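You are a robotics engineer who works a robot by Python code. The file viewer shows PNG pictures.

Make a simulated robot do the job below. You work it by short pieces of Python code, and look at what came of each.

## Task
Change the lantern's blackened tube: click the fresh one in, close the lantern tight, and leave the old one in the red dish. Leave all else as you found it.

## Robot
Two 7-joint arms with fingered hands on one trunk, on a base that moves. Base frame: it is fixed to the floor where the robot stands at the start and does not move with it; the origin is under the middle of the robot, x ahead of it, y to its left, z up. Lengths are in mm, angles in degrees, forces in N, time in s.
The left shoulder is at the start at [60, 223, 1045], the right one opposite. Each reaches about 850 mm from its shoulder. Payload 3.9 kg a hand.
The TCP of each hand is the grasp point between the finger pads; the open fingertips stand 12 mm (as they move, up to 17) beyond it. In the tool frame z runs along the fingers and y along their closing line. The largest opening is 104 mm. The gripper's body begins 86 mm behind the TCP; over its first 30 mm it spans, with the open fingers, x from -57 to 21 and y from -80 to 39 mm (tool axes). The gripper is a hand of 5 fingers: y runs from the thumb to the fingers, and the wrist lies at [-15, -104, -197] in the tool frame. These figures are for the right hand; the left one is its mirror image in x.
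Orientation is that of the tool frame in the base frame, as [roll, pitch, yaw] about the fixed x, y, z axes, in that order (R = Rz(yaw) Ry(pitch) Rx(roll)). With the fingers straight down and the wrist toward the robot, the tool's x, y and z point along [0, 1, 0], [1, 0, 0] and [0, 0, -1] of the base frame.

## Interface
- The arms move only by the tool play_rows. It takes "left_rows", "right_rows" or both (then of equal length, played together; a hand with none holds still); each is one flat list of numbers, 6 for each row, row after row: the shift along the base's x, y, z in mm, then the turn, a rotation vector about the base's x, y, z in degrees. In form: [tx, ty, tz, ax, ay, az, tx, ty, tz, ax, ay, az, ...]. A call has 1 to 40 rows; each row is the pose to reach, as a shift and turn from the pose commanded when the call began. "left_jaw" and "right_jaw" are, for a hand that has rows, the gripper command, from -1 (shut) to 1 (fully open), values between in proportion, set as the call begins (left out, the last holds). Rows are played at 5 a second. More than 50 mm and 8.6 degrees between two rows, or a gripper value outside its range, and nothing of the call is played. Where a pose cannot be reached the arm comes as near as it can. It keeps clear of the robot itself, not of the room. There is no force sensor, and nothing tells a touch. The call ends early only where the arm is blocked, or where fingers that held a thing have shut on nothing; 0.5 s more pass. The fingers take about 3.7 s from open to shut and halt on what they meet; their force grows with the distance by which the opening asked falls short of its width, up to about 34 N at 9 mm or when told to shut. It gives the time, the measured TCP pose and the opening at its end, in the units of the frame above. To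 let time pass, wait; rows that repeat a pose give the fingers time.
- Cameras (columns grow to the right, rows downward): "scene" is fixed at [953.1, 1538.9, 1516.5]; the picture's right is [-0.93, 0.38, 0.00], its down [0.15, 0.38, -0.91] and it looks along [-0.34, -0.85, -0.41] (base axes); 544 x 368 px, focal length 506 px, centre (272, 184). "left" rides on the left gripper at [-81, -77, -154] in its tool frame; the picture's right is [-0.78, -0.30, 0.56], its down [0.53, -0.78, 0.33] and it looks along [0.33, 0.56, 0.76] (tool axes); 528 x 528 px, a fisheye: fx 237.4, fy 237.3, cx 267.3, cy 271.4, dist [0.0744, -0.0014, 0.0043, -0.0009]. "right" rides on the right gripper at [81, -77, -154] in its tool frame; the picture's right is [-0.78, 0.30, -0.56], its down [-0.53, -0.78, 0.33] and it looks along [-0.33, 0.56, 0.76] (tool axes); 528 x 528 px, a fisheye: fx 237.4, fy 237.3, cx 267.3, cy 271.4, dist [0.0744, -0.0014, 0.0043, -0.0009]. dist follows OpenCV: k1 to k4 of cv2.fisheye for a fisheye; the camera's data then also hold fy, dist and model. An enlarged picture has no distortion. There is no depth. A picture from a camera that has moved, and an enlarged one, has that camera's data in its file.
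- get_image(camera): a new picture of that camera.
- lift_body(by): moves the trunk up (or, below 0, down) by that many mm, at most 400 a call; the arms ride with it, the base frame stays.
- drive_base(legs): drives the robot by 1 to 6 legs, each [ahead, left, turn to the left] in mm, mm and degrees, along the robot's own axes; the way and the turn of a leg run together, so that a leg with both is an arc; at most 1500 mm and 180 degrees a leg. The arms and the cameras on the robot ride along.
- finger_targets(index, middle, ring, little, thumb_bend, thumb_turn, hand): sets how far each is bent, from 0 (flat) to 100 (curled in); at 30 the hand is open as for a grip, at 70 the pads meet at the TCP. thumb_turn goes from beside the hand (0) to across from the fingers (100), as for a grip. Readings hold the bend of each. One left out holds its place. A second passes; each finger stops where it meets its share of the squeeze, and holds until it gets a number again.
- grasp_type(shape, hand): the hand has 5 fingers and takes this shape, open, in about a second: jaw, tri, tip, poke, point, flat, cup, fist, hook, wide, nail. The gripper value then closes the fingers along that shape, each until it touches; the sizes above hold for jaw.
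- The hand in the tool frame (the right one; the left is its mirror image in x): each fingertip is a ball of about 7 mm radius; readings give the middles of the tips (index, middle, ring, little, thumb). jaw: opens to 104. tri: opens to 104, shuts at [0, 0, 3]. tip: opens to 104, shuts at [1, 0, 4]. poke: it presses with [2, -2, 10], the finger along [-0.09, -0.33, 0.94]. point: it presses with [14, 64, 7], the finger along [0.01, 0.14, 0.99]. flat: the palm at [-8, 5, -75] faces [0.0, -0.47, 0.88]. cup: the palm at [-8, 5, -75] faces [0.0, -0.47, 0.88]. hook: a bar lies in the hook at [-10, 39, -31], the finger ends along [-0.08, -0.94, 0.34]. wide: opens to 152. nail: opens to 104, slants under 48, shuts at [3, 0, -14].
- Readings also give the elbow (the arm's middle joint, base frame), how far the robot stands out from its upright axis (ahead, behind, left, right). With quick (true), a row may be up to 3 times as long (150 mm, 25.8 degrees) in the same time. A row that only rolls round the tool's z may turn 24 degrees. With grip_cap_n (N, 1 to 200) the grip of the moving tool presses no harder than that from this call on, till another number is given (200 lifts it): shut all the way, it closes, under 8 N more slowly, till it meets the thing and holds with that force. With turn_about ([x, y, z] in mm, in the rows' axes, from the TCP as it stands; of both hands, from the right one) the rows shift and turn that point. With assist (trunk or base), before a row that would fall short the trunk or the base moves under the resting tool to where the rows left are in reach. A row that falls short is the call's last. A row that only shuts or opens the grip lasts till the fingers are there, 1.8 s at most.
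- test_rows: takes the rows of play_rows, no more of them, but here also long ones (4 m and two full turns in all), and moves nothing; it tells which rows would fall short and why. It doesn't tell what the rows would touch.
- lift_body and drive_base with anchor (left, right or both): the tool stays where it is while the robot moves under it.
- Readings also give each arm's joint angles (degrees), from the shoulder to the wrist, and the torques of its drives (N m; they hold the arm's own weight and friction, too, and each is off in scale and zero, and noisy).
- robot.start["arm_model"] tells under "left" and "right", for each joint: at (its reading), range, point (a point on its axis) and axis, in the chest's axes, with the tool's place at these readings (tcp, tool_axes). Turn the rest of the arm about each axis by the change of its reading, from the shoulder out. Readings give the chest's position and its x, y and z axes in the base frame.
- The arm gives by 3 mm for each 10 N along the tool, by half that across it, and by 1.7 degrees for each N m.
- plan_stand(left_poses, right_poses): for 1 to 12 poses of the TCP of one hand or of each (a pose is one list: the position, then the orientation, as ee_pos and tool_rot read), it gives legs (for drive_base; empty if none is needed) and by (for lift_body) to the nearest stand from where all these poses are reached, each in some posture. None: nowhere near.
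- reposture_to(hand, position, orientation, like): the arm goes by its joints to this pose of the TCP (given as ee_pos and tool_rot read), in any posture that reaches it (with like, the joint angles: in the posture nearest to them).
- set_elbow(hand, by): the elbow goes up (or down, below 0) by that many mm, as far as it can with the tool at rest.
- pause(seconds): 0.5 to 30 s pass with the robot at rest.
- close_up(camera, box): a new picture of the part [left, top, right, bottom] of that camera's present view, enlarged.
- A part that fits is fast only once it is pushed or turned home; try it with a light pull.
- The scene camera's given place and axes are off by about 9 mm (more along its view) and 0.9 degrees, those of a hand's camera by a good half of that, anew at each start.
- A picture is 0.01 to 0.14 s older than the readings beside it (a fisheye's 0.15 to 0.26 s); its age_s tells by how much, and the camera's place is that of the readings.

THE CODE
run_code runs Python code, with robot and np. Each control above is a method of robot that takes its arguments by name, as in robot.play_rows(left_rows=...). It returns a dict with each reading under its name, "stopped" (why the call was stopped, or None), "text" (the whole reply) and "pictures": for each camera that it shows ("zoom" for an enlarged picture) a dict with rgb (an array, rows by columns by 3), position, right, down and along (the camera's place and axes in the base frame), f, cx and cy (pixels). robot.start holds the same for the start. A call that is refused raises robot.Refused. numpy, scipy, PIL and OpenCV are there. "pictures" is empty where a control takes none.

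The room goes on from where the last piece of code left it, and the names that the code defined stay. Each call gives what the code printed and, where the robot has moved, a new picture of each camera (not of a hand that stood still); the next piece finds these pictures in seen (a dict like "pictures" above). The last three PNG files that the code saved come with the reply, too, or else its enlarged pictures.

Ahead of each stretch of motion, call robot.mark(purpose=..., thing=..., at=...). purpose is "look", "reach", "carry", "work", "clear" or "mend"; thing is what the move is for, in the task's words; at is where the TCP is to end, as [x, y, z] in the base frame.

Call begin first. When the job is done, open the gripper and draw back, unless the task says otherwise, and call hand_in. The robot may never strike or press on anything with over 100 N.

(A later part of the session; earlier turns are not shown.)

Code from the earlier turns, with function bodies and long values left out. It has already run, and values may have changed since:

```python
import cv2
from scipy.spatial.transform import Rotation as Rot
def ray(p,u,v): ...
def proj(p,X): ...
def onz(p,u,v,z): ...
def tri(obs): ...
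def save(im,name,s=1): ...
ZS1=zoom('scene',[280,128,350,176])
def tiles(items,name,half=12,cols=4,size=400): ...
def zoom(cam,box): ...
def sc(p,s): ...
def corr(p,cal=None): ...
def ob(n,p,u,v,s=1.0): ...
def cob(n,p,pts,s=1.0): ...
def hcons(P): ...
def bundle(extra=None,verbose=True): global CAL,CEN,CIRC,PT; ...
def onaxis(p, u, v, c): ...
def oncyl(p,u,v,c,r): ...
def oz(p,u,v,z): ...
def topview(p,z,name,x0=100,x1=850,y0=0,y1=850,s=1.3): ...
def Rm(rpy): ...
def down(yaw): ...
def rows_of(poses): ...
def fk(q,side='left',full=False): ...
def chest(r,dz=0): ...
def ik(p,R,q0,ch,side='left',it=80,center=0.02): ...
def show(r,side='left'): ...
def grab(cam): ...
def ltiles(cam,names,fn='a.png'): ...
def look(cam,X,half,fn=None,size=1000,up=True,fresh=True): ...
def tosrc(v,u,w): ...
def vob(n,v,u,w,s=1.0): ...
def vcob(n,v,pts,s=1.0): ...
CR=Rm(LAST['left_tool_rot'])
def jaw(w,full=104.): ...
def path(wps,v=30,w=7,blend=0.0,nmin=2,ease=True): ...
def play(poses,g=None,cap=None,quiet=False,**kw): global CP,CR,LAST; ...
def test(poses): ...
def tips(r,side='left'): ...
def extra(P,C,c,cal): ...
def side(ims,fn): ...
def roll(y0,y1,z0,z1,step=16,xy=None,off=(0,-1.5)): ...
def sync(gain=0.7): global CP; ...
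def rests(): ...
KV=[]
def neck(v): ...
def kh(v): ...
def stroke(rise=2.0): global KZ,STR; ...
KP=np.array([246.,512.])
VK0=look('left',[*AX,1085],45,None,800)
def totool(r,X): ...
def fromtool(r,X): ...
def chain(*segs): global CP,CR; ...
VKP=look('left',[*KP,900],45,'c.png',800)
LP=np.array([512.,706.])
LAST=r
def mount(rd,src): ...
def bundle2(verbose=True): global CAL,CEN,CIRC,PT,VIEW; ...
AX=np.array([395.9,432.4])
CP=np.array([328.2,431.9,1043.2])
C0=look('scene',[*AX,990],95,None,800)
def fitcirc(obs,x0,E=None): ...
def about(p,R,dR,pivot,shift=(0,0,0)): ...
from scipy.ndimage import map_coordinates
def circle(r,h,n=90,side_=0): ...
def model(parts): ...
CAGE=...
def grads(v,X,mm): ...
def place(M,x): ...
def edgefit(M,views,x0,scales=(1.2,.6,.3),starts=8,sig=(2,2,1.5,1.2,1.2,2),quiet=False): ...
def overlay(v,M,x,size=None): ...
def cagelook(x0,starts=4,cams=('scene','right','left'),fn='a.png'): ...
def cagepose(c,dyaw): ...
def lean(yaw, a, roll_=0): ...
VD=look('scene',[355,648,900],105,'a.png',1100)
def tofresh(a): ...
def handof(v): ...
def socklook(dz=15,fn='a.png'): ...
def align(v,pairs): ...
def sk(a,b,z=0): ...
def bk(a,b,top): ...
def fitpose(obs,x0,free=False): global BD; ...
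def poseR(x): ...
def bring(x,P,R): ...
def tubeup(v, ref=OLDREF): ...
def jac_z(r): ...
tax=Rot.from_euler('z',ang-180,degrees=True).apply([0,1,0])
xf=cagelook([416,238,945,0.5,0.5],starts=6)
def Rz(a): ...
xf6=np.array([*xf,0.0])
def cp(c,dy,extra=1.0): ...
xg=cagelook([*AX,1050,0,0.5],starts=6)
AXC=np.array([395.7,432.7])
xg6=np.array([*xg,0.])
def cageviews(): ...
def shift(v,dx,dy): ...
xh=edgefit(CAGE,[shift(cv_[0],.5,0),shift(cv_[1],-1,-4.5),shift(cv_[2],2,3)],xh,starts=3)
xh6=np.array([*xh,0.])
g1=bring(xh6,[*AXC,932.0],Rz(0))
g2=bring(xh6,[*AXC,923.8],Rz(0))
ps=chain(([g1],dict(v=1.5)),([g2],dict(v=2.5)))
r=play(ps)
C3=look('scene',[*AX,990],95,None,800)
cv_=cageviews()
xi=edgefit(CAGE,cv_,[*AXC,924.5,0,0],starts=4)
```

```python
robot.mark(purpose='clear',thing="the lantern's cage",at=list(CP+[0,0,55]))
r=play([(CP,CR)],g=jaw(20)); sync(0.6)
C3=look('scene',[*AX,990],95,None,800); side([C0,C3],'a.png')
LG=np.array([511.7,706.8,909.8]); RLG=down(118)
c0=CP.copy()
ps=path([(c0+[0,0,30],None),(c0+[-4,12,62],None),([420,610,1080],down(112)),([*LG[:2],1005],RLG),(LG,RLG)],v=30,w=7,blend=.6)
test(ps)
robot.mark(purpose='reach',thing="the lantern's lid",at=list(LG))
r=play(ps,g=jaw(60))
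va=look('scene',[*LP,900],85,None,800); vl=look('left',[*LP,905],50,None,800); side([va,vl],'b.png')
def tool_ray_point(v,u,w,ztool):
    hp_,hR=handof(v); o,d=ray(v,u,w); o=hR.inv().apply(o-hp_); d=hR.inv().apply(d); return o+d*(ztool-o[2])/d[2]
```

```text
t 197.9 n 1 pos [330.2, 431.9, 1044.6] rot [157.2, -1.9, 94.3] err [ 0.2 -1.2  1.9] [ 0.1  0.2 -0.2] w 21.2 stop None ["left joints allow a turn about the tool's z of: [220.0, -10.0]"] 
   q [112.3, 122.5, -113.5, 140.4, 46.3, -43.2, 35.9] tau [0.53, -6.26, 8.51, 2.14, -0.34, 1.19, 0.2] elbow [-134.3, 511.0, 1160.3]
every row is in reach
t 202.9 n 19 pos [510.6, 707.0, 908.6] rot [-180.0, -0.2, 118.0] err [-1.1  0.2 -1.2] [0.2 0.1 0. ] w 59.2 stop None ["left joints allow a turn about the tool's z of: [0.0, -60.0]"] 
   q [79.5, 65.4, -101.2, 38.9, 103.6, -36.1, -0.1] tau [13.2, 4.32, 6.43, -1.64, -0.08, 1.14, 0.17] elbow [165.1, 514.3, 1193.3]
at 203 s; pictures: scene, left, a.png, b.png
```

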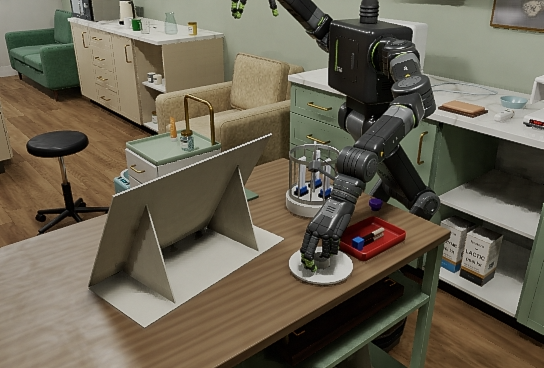

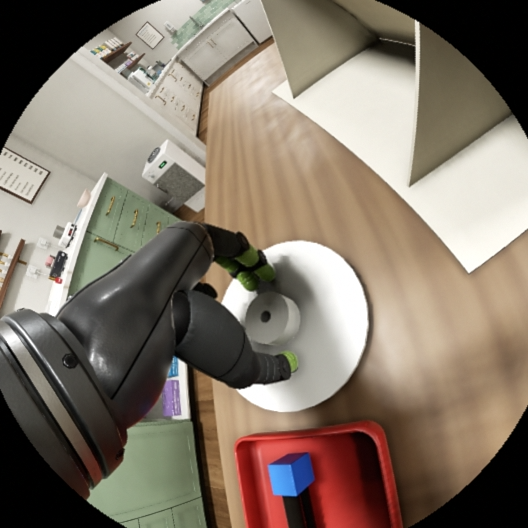

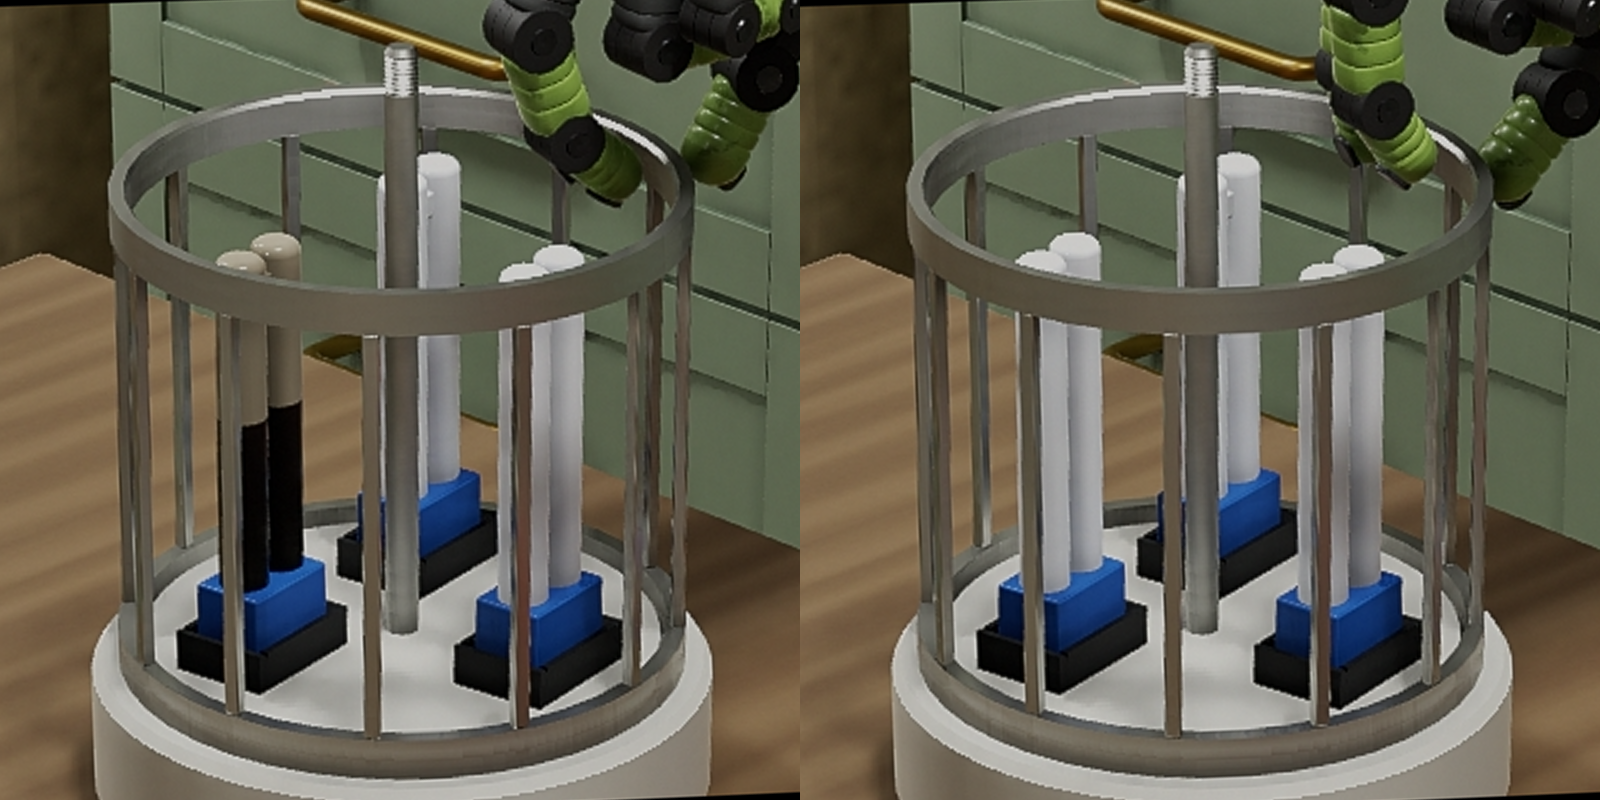

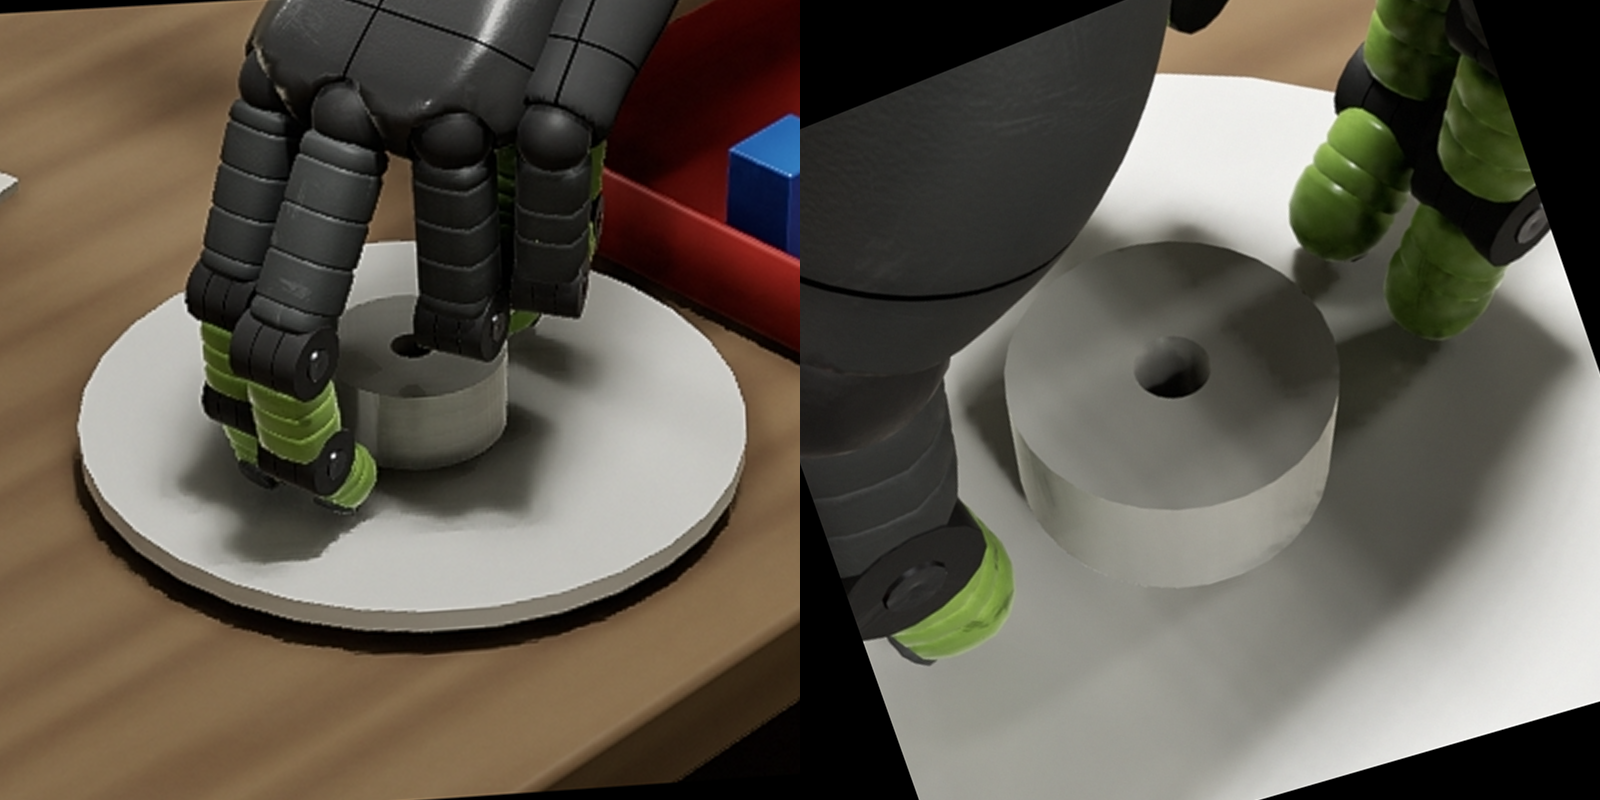

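```python
r=play([(CP,CR)],g=-1,cap=16); print(r['left_fingertips']); sync(0.4)
LH=np.array([*(AXC+down(125).apply([0,1,0])[:2]),1108.5])
robot.mark(purpose='carry',thing="the lantern's lid",at=[*LH[:2],1064])
ps=path([([*CP[:2],1020],None),([425,610,1115],down(120)),([*LH[:2],1128],down(125)),(LH,None)],v=30,blend=.6)
test(ps)
r=play(ps); print(r['left_fingertips'])
LID=model([circle(70.8,0,120),circle(70.8,-5.3,120,1),circle(20,18,60),circle(20,0,60,1),circle(4.7,18,30)])
def lidviews(z): return [look('scene',[*AX,z-30],95,None,900),look('right',[*AX,z-35],92,None,900),look('left',[*AX,z-25],95,None,900)]
def lidshow(lv,x):
    for v,fn in zip(lv,('a.png','b.png','c.png')):
        im=overlay(v,LID,x)
        for rad,z in ((74.9,920),(68.6,1045.3),(68.6,1035.3)):
            for u,w in proj(v,circle(rad,z,120)[0]+[*AXC,0]): cv2.circle(im,(int(u),int(w)),1,(0,120,255),-1)
        save(im,fn)
lv=lidviews(1095); xl=edgefit(LID,lv,[*AXC,1095,0,0],starts=4); lidshow(lv,xl)
```

```text
t 204.9 n 1 pos [511.0, 707.3, 908.1] rot [-180.0, -0.2, 118.0] err [-0.7  0.5 -1.7] [0.2 0.1 0. ] w 31.1 stop None ["left joints allow a turn about the tool's z of: [0.0, -60.0]"] 
   q [79.4, 65.2, -101.1, 38.7, 103.8, -36.1, -0.3] tau [13.22, 4.46, 6.74, -1.72, -0.06, 1.04, 0.14] elbow [165.1, 512.5, 1196.2]
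[[-8.5, 22.3, 4.1], [9.2, 23.2, 2.6], [24.7, -6.9, -60.2], [35.5, -8.2, -65.5], [-0.7, -25.0, 3.0]]
every row is in reach
t 209.7 n 18 pos [396.2, 433.3, 1107.3] rot [179.9, 0.1, 124.9] err [-0.3  0.  -1.2] [-0.  -0.1 -0.1] w 31.0 stop None ["left joints allow a turn about the tool's z of: [220.0, -120.0]"] 
   q [108.8, 85.6, -92.5, 122.5, 64.4, -89.8, 69.0] tau [7.9, -4.36, 9.84, -0.4, -0.7, 0.64, 0.21] elbow [55.4, 550.4, 1240.5]
[[-7.7, 20.2, 3.8], [9.2, 23.2, 2.6], [25.3, -4.0, -65.8], [36.7, -5.9, -71.5], [-0.7, -25.0, 3.0]]
fit [395.68, 433.02, 1095.18, -0.22, -0.56] score [np.float64(680.3), np.float64(679.5)]
at 210 s; pictures: scene, left, a.png, b.png, c.png
```

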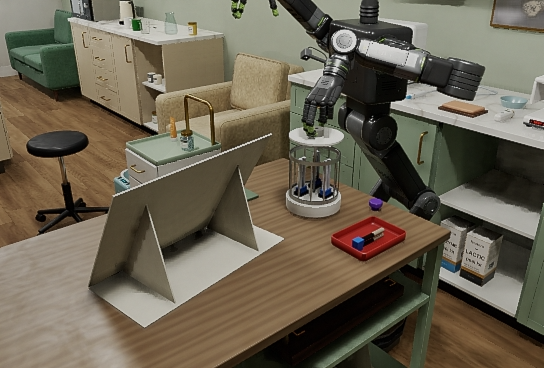

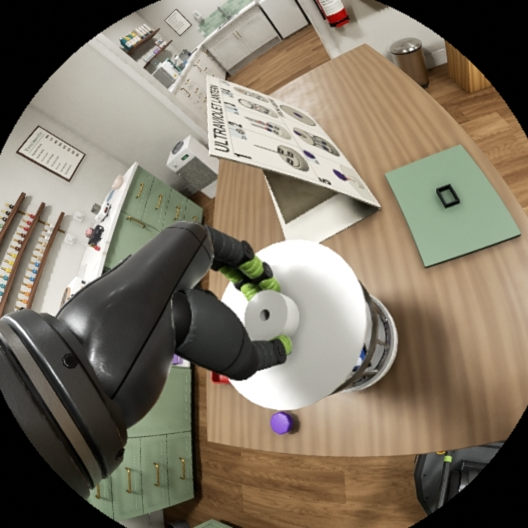

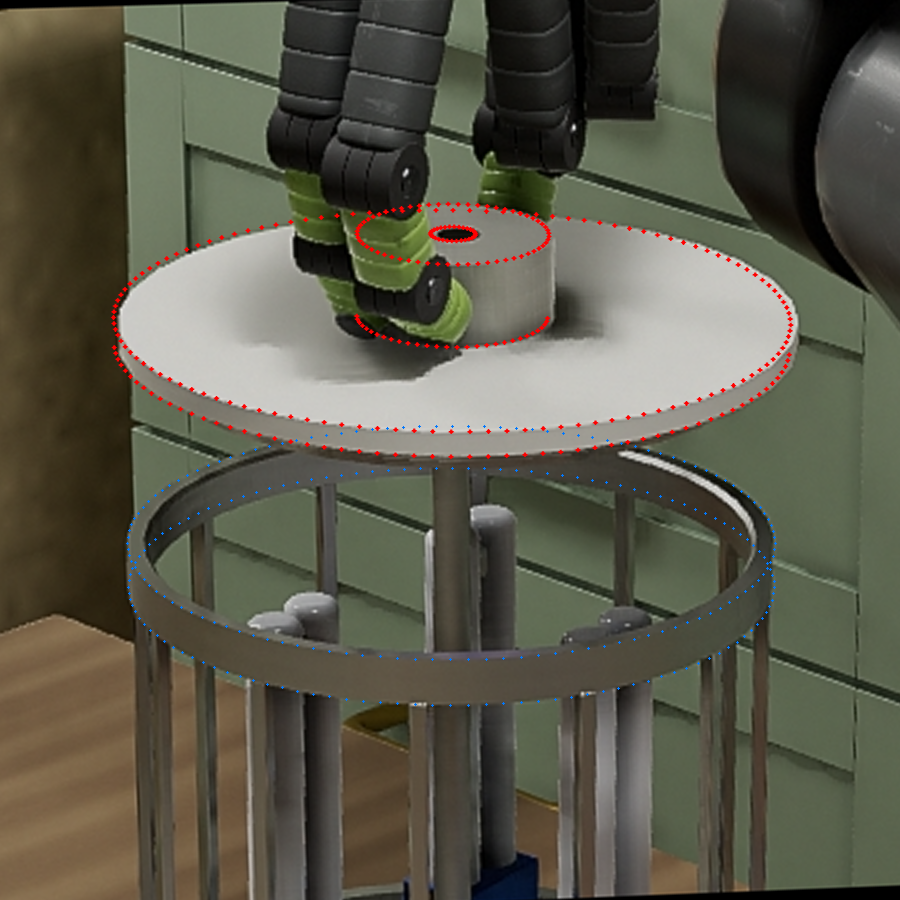

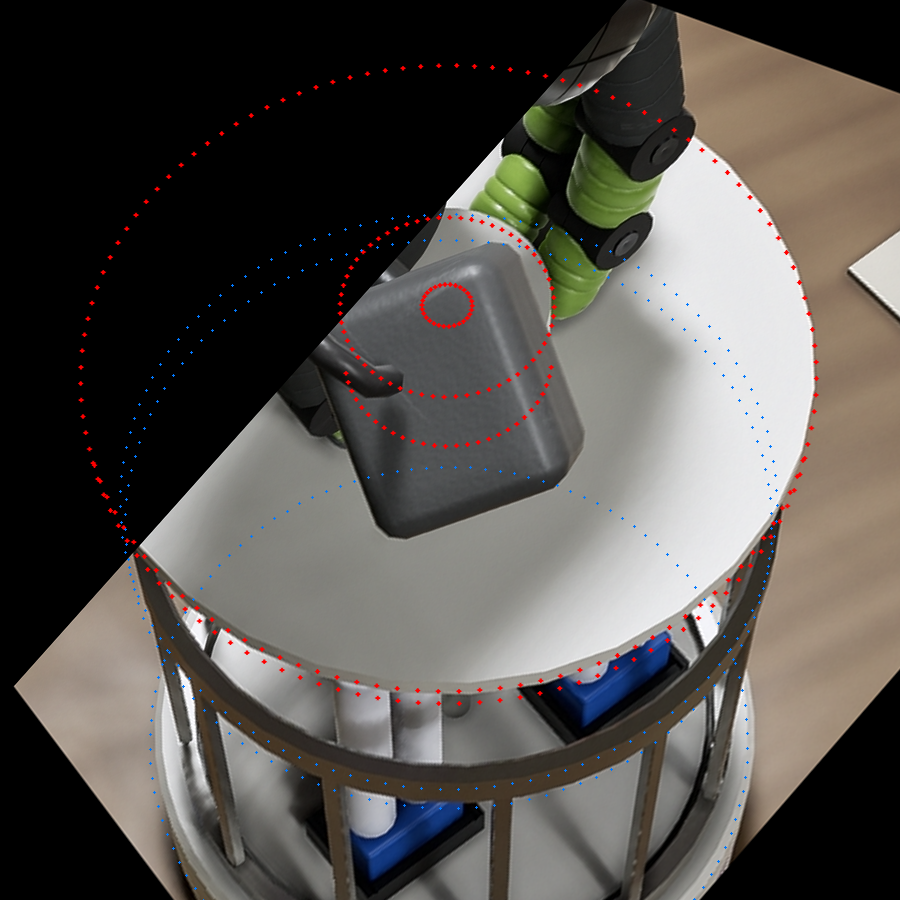

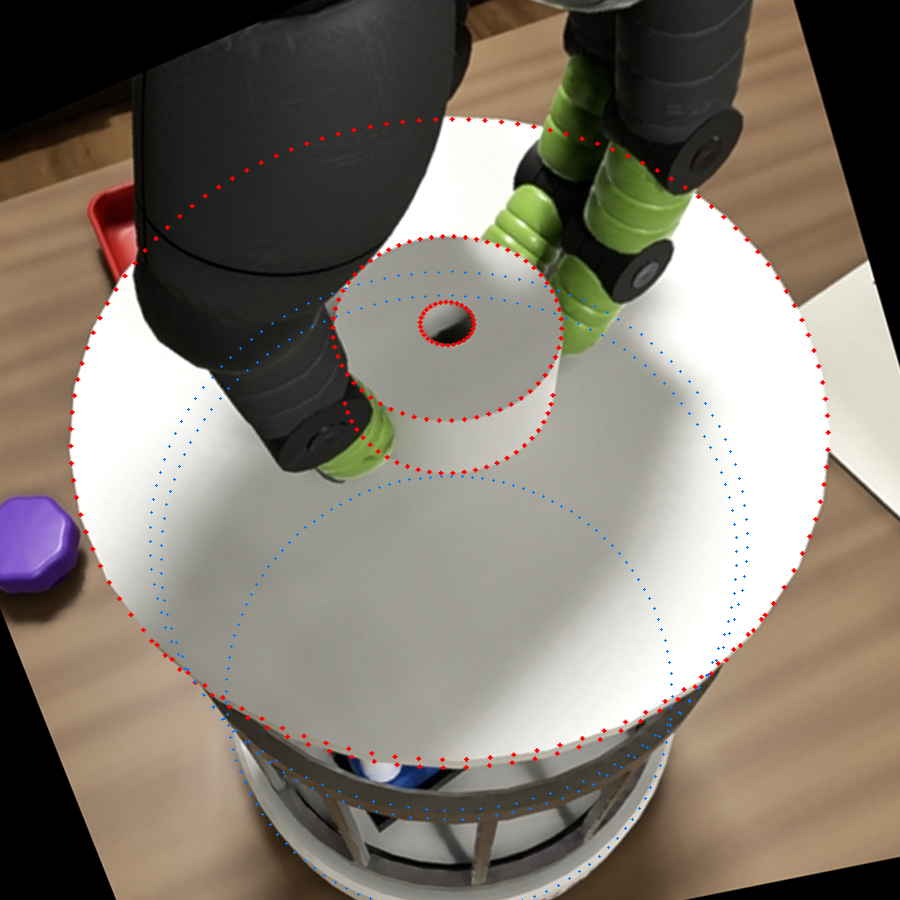

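```python
def alignM(v,M,x,rng_=14):
    g=grads(v,x[:3],.35); P,T,N=place(M,np.array(x,float)); d=v['position']-P; d/=np.linalg.norm(d,axis=1)[:,None]
    w=np.where(np.abs(N).sum(1)>0,np.clip((N*d).sum(1)*8,0,1),1)
    q=proj(v,P); t=proj(v,P+T)-q; t/=np.linalg.norm(t,axis=1)[:,None]; best=(-1,0,0)
    for dx in np.arange(-rng_,rng_+.1,1):
        for dy in np.arange(-rng_,rng_+.1,1):
            a,b,e=[map_coordinates(k,[q[:,1]+dy-.5,q[:,0]+dx-.5],order=1) for k in g]
            s=(w*np.sqrt(np.sqrt(np.maximum(a*t[:,1]**2-2*b*t[:,0]*t[:,1]+e*t[:,0]**2,0))+.02)).sum()
            if s>best[0]: best=(s,dx,dy)
    print('  shift',best[1],best[2]); return shift(v,best[1],best[2])
NEAR=model([circle(68.5,121.3,180,1),circle(65,121.3,180,1),circle(68.5,111.3,180,1),circle(68.5,0,180,1),circle(74.9,-4.1,180,1)])
la=[alignM(v,NEAR,[*AXC,924.1,0,0]) for v in lv]
xl=edgefit(LID,la,xl,starts=6,sig=(1,1,1,.5,.5))
side([overlay(dict(v,rgb=overlay(v,NEAR,[*AXC,924.1,0,0])),LID,xl,660) for v in la],'a.png')
```

```text
shift -2.0 0.0
  shift 6.0 -6.0
  shift 6.0 4.0
fit [394.59, 434.0, 1095.19, 0.08, -0.18] score [np.float64(785.1), np.float64(785.1)]
at 210 s; pictures: a.png
```

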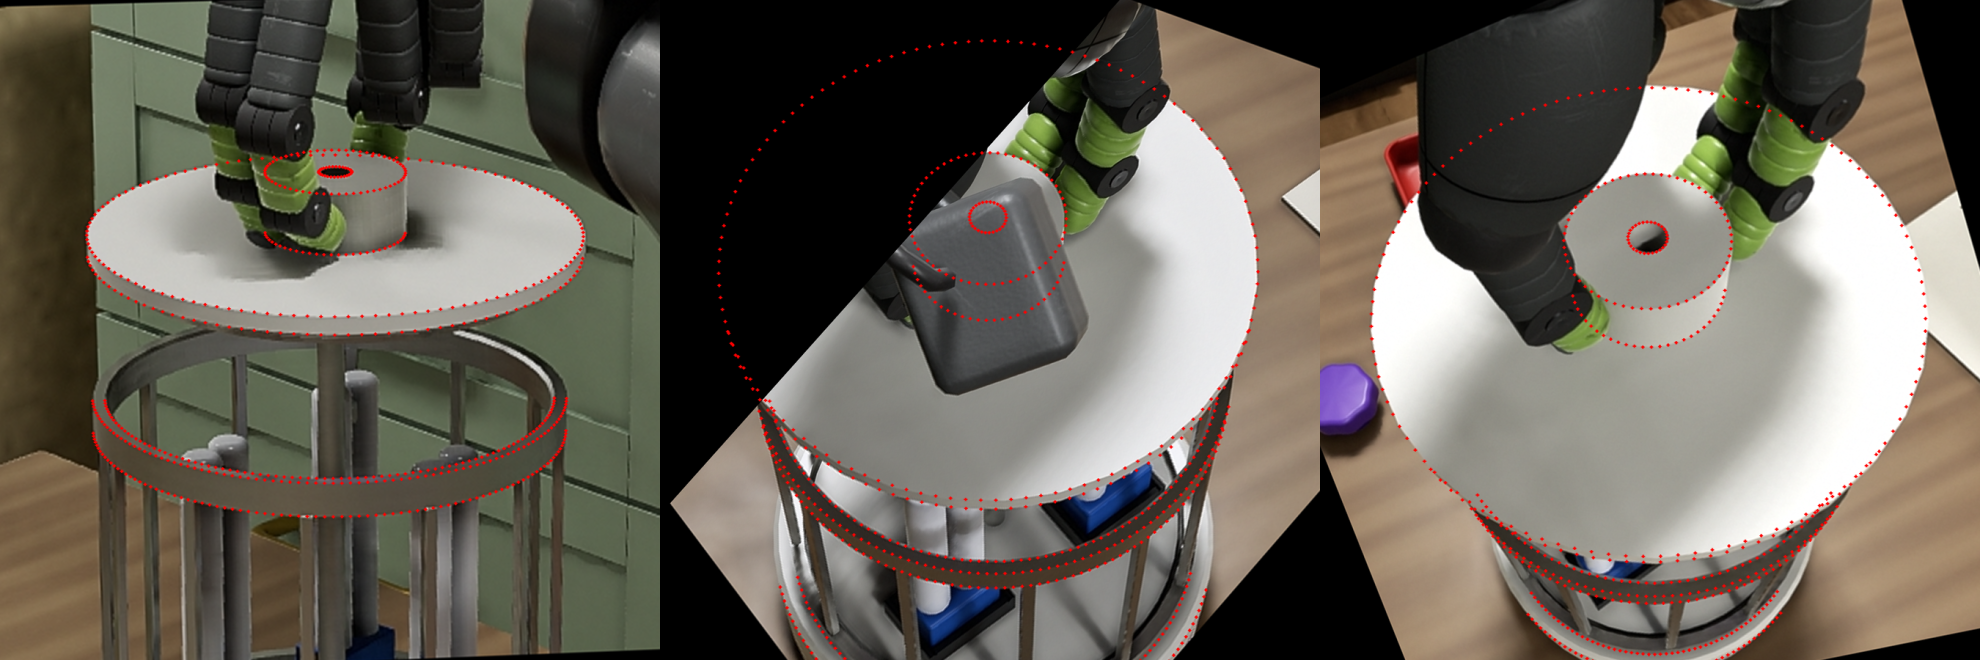

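```python
c0=CP+[0.85,-1.1,0]; e0=np.array(LAST['left_ee_pos'])-CP; t0=np.array(LAST['left_joint torques'])
r=play([(c0-[0,0,d],CR) for d in (1.5,3.5,5.5,7.5,9.5,11.5)])
e1=np.array(r['left_ee_pos'])-CP; dt=np.array(r['left_joint torques'])-t0; print(e1-e0,dt)
if e1[2]-e0[2]<2 and dt[2]>-1.2:
    r=play(path([(c0-[0,0,1095.2-1050.5+0.8],None)],v=6)); print(r['left_fingertips'])
va=look('scene',[*AX,1050],85,'a.png',1000); vl=look('left',[*AX,1060],50,'b.png',700)
```

```text
t 211.3 n 6 pos [397.5, 432.0, 1095.9] rot [179.9, 0.1, 124.9] err [ 0.1 -0.2 -1.1] [-0.  -0.1 -0.1] w 30.3 stop None ["left joints allow a turn about the tool's z of: [220.0, -120.0]"] 
   q [107.3, 85.6, -93.2, 122.9, 63.1, -88.3, 70.1] tau [8.15, -4.05, 10.05, -0.68, -0.66, 0.62, 0.18] elbow [55.3, 548.1, 1237.5]
[ 0.4 -0.2  0.1] [ 0.2  0.3  0.2 -0.3  0.  -0.  -0. ]
t 213.3 n 8 pos [397.9, 432.2, 1062.9] rot [179.9, 0.1, 124.9] err [ 0.5  0.  -0.1] [-0.  -0.1 -0.1] w 29.5 stop None ["left joints allow a turn about the tool's z of: [220.0, -110.0]"] 
   q [103.1, 86.7, -95.5, 124.1, 59.1, -83.9, 72.8] tau [7.7, -3.09, 9.63, -0.59, -0.69, 0.59, 0.13] elbow [52.5, 550.4, 1230.2]
[[-9.6, 20.6, 3.7], [10.2, 23.7, 4.5], [25.3, -4.0, -65.8], [36.7, -5.9, -71.5], [-0.4, -24.1, 2.6]]
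at 213 s; pictures: scene, left, a.png, b.png
```

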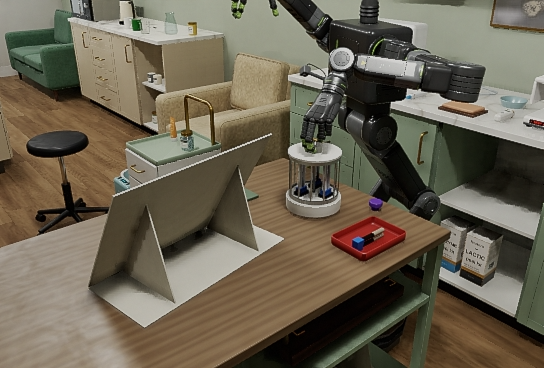

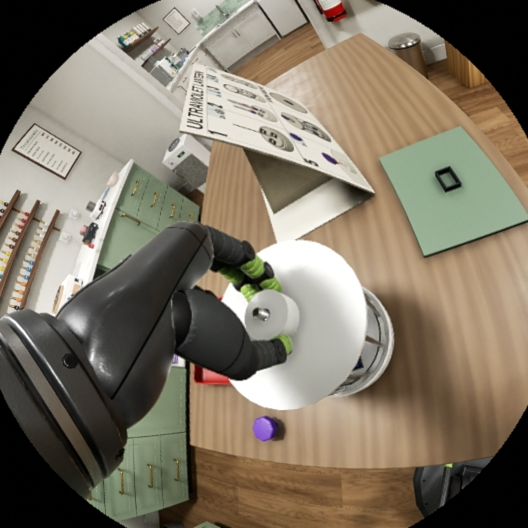

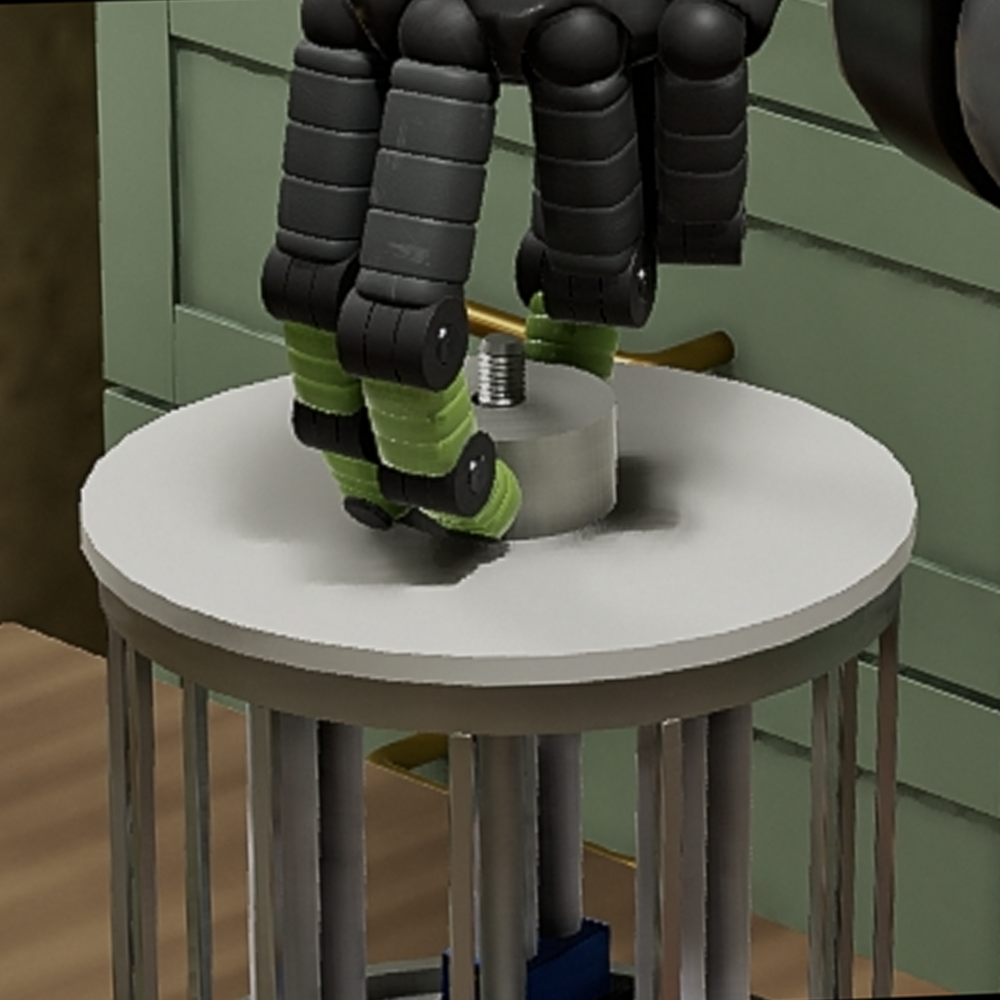

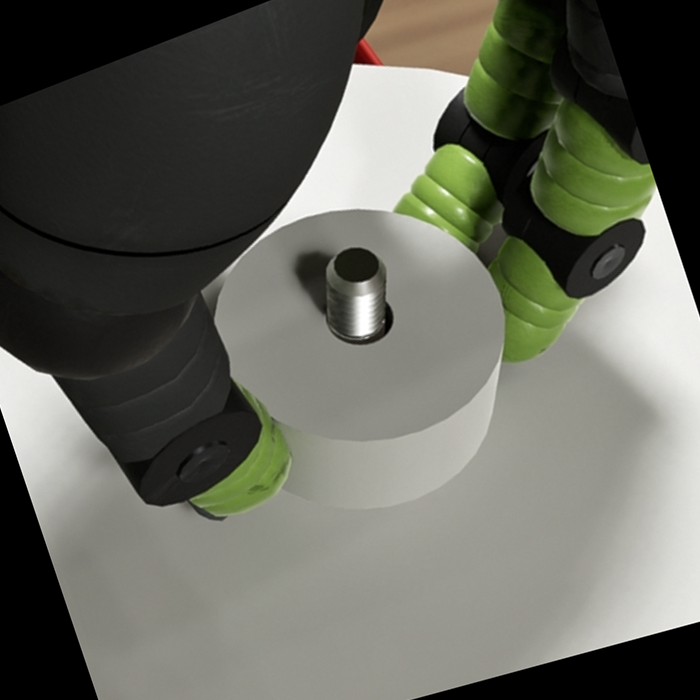

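```python
kc=onz(VKP,395,368,911.0); print('knob',kc,tri([(VKP,395,368),(VD,622,95)]))
la_=[np.degrees(np.arctan2(*(onz(VKP,u,w,910.5)-kc)[1::-1]))%45 for u,w in [(440,247),(535,305),(550,410),(470,495),(338,505),(240,432),(245,325),(335,250)]]; print(np.round(la_))
robot.mark(purpose='clear',thing="the lantern's lid",at=list(CP+[0,0,50]))
r=play([(CP,CR)],g=jaw(58))
if r['left_width']<48: r=play([(CP,CR)],g=jaw(58))
sync(0.5)
KY=135+np.median(la_) if np.median(la_)<22 else 90+np.median(la_); print(KY)
RK=down(KY); KG=np.array([*kc[:2],908.5])+RK.apply([0,1.2,0])
ps=path([(CP+[0,0,52],None),([298,484,1116],None),([*KG[:2],1050],RK),(KG,RK)],v=32,blend=.6)
test(ps)
robot.mark(purpose='reach',thing="the lantern's knob",at=list(KG))
r=play(ps)
z=zoom('scene',[280,128,350,176]); save(np.hstack([ZS1['rgb'],z['rgb']]),'a.png',1.6)
va=look('scene',[*KP,900],45,None,800); vl=look('left',[*KP,900],45,None,800); side([va,vl],'b.png')
```

```text
knob [245.  508.6 911. ] (array([244.5, 509.9, 909.9]), [np.float64(0.7451170630733017), np.float64(0.7451170630731639)])
[21. 22. 20. 18. 18. 18. 16. 14.]
t 215.0 n 1 pos [397.9, 432.4, 1063.0] rot [179.9, 0.1, 124.9] err [ 0.5  0.2 -0. ] [-0.  -0.1 -0.1] w 58.4 stop None ["left joints allow a turn about the tool's z of: [220.0, -110.0]"] 
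   q [103.1, 86.7, -95.5, 124.0, 59.1, -83.9, 72.7] tau [7.96, -3.79, 9.8, -0.13, -0.55, 0.4, 0.17] elbow [52.5, 550.4, 1230.2]
153.02222059554305
every row is in reach
t 218.7 n 16 pos [243.1, 509.0, 908.9] rot [180.0, -0.3, 153.0] err [-2.4 -0.7  0.4] [ 0.1  0.3 -0. ] w 58.6 stop None ["left joints allow a turn about the tool's z of: [60.0, -80.0]"] 
   q [96.5, 109.1, -122.5, 133.6, 31.1, -76.9, 101.5] tau [2.07, -1.18, 8.44, 2.73, -0.52, -0.2, 0.12] elbow [-76.0, 539.2, 1209.0]
at 219 s; pictures: scene, left, a.png, b.png
```

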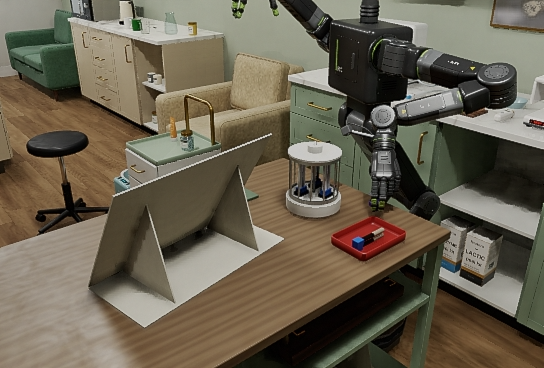

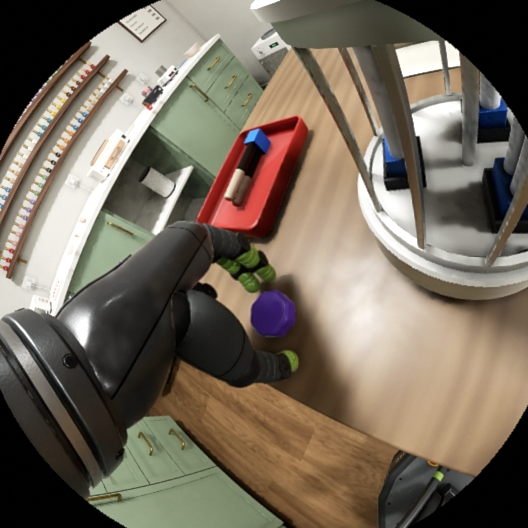

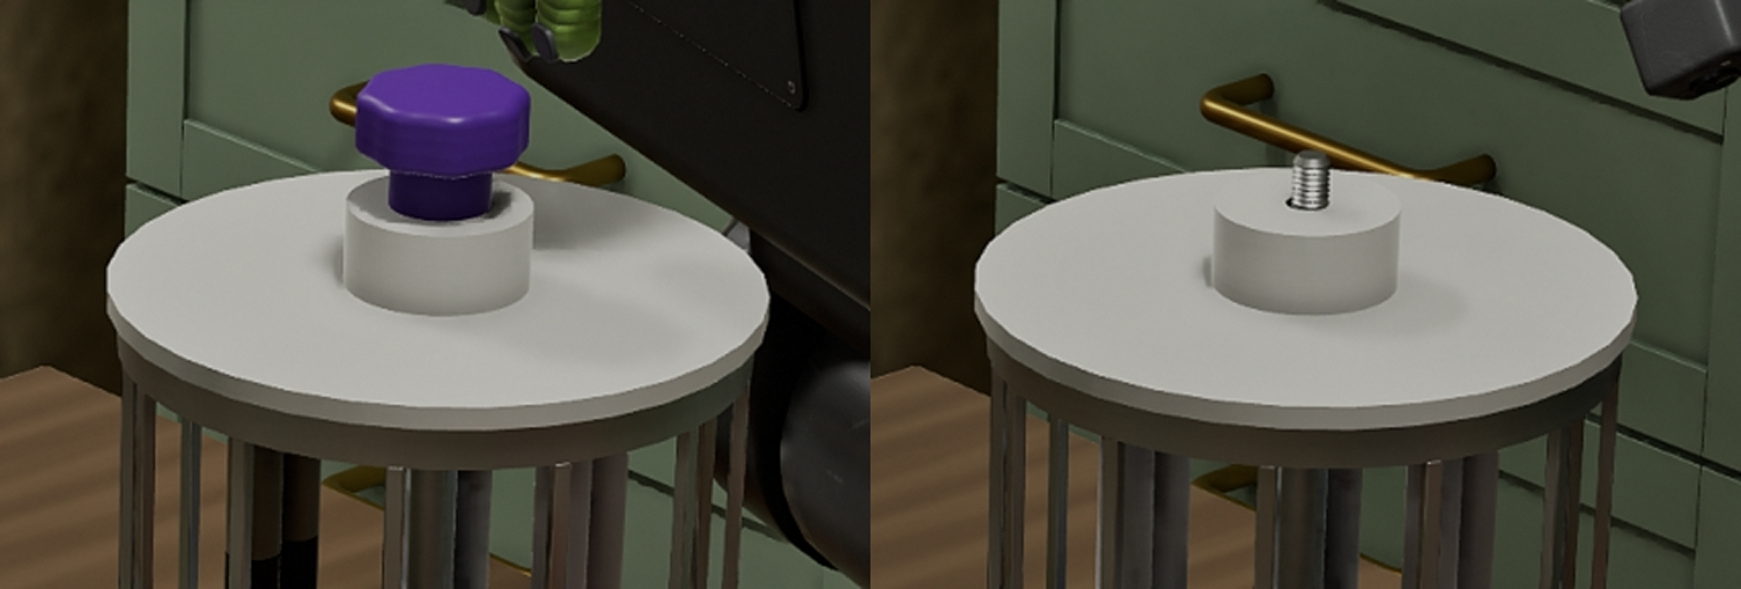

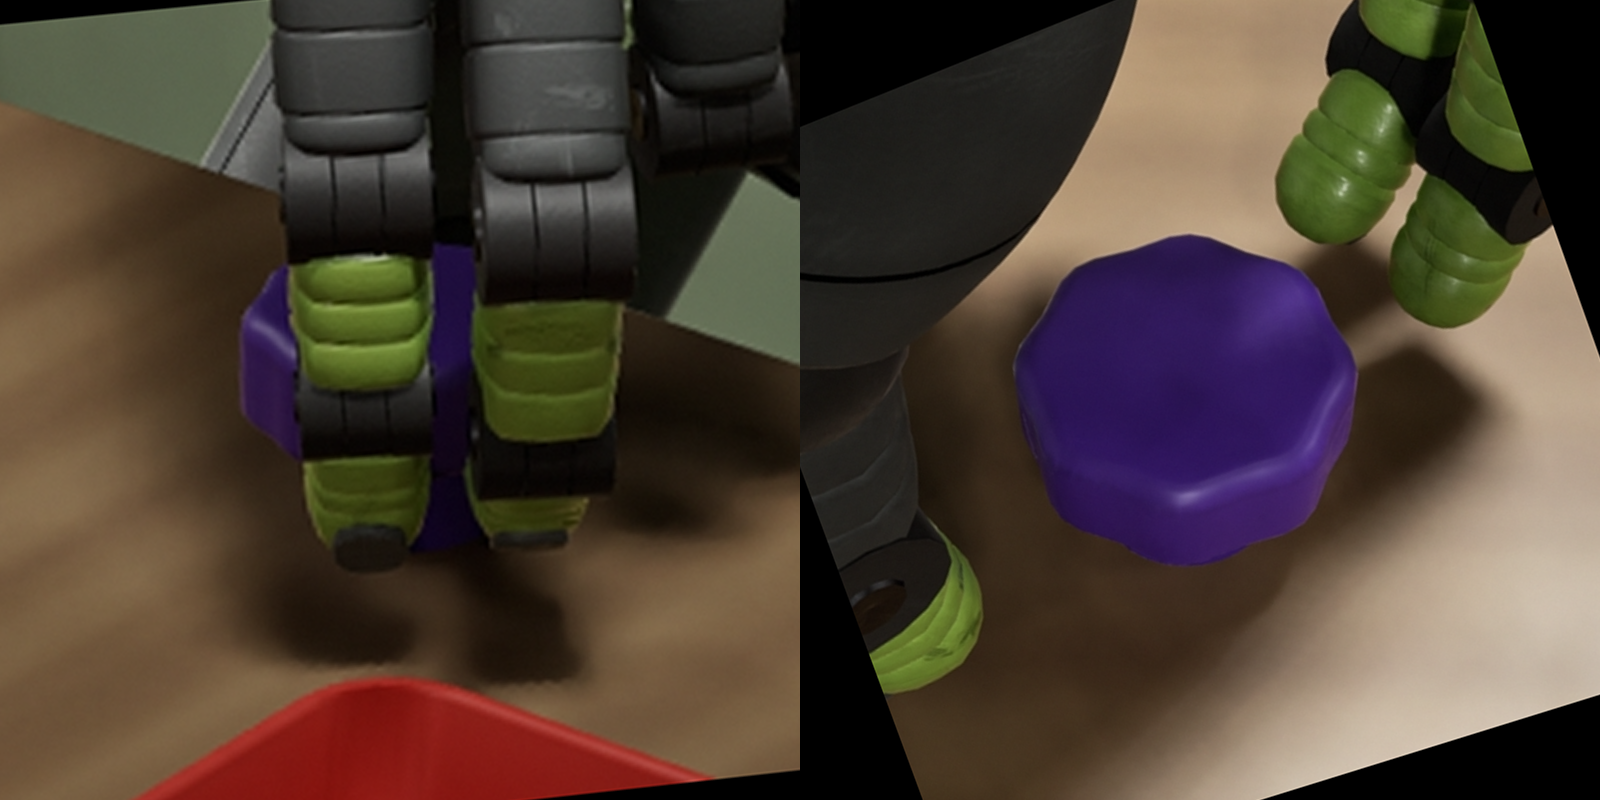

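```python
print('knob in tool',tool_ray_point(vl,386,365,-2.3))
r=play([(CP,CR)],g=-1,cap=10); print(r['left_fingertips']); sync(0.3)
RKH=down(160); KH=np.array([*AXC,1079.2+22.8+3.5])+RKH.apply([0,1.5,0])
robot.mark(purpose='carry',thing="the lantern's knob",at=[*KH[:2],1097])
ps=path([([*CP[:2],1065],None),([295,486,1128],None),([*KH[:2],1128],RKH),(KH,RKH)],v=30,blend=.5)
test(ps)
r=play(ps); print(r['left_fingertips'])
def knobviews(z=1088):
    vs=[look(c,[*AXC,z],36,None,660) for c in ('scene','right','left')]; side(vs,'a.png'); return vs
kv=knobviews()
```

```text
knob in tool [-1.3  1.1 -2.3]
t 221.7 n 1 pos [245.0, 509.2, 908.9] rot [180.0, -0.3, 153.0] err [-0.5 -0.5  0.4] [ 0.1  0.3 -0. ] w 27.1 stop None ["left joints allow a turn about the tool's z of: [60.0, -80.0]"] 
   q [96.6, 108.7, -122.5, 133.3, 31.2, -76.9, 101.7] tau [2.38, -2.18, 8.06, 2.28, -0.58, -0.17, 0.16] elbow [-73.0, 539.8, 1205.9]
[[-10.1, 18.0, 4.3], [8.5, 19.2, 3.7], [25.1, -5.7, -63.7], [36.7, -4.6, -69.2], [-0.4, -24.8, 2.8]]
every row is in reach
t 225.6 n 15 pos [396.3, 432.4, 1104.7] rot [-179.8, -0.2, 159.8] err [ 0.1 -1.7 -0.8] [-0.1  0.3 -0.2] w 25.8 stop None ["left joints allow a turn about the tool's z of: [250.0, -80.0]"] 
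   q [104.9, 74.1, -91.1, 117.8, 63.2, -112.0, 103.9] tau [10.53, -3.0, 9.51, -0.13, -0.5, -0.26, 0.19] elbow [120.7, 533.1, 1251.1]
[[-8.4, 18.1, 5.1], [7.9, 19.0, 2.6], [25.3, -3.5, -65.0], [36.7, -4.6, -69.2], [0.4, -24.0, 2.4]]
at 226 s; pictures: scene, left, a.png
```

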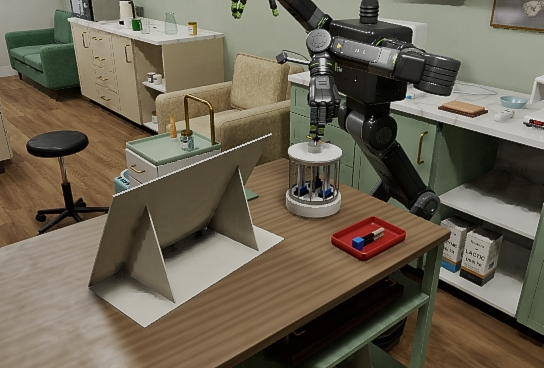

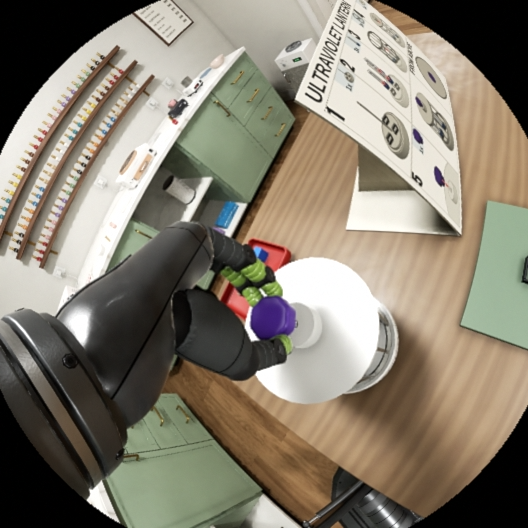

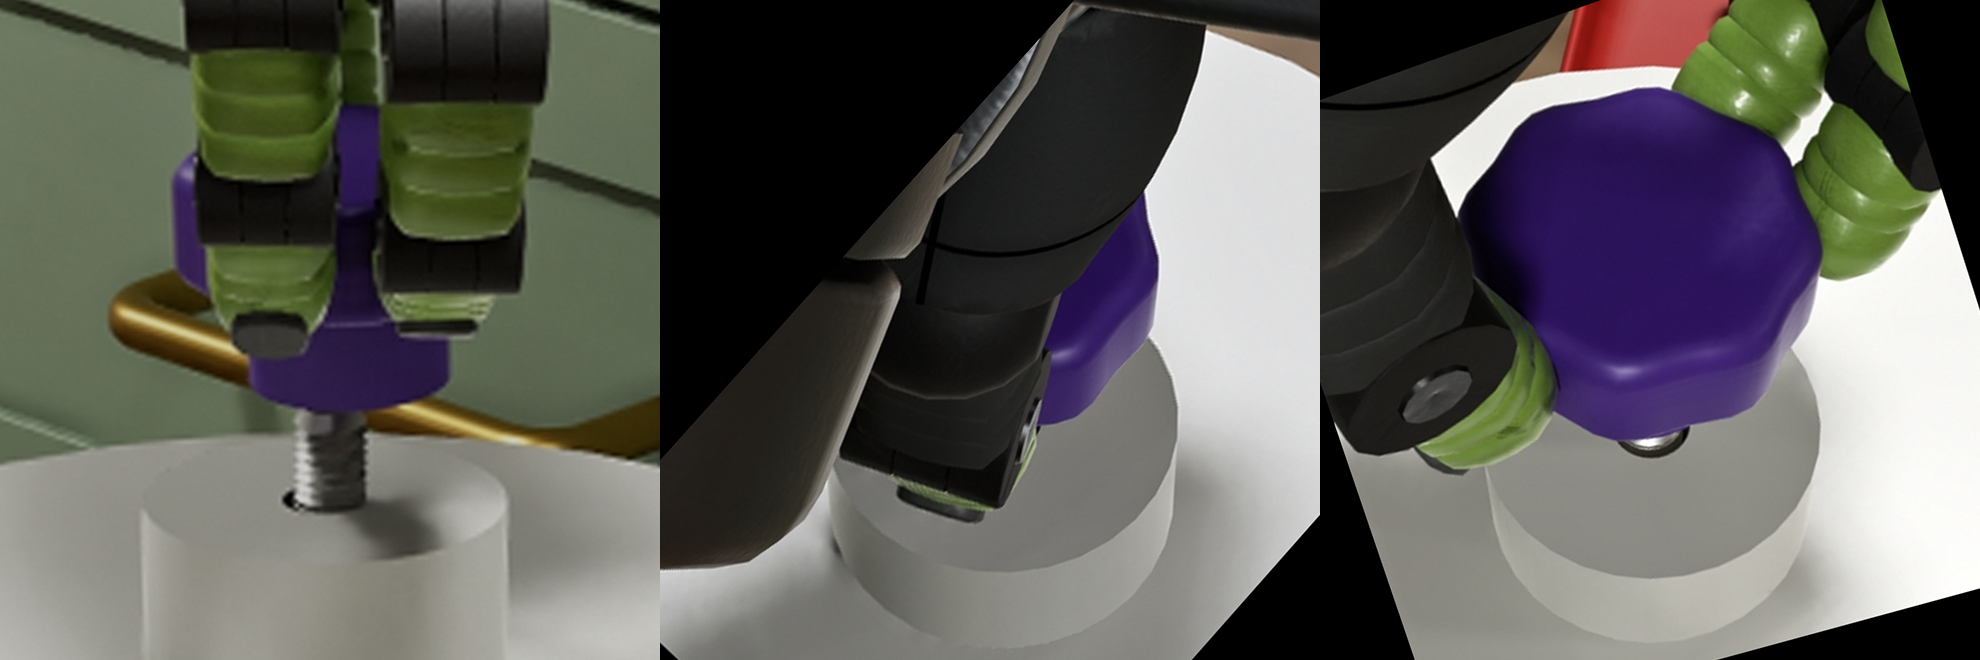

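```python
def lobed(r0,amp,h,n=160,side_=0):
    a=np.linspace(0,2*np.pi,n,endpoint=False); rr=r0+amp*np.cos(8*a); P=np.stack([rr*np.cos(a),rr*np.sin(a),h+0*a],1)
    T=np.roll(P,-1,0)-np.roll(P,1,0); T/=np.linalg.norm(T,axis=1)[:,None]
    return P,T,np.stack([np.cos(a),np.sin(a),0*a],1)*side_
KNOB=model([lobed(17.9,.6,13.0,160,1),lobed(17.6,.6,24.3,160,-1),circle(11,0,140,1)])
HUB=model([circle(20,18,160,1),circle(20,0,160,1)])
# bias of the fit, on the pictures of the knob while it was on the rod
ref=[alignM(v,HUB,[*AXC,1050.5,0,0],24) for v in (KV[-1],VK0)]
xr=edgefit(KNOB,ref,[*AXC,1075.4,0,0,20],scales=(.6,.3,.15),starts=10,sig=(.6,.6,.6,1.5,1.5,15))
hubc=[AXC[0]+.55,AXC[1]-.3,1050.5,0,0]
ka=[alignM(v,HUB,hubc,20) for v in kv]
xk=edgefit(KNOB,ka,[AXC[0]-2.2,AXC[1]-.5,1082.5,-1,3,25],scales=(.6,.3,.15),starts=10,sig=(.6,.6,.6,1.5,1.5,15))
side([overlay(v,KNOB,xk,660) for v in ka],'a.png'); side([overlay(v,KNOB,xr,660) for v in ref],'b.png')
```

```text
shift -2.0 7.0
  shift 5.0 11.0
fit [394.91, 430.71, 1075.28, -2.82, 2.14, 13.55] score [np.float64(349.9), np.float64(349.8)]
  shift 1.0 2.0
  shift 6.0 -7.0
  shift -2.0 0.0
fit [394.51, 432.55, 1082.41, -0.06, 0.44, 20.58] score [np.float64(497.2), np.float64(497.0)]
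at 226 s; pictures: a.png, b.png
```

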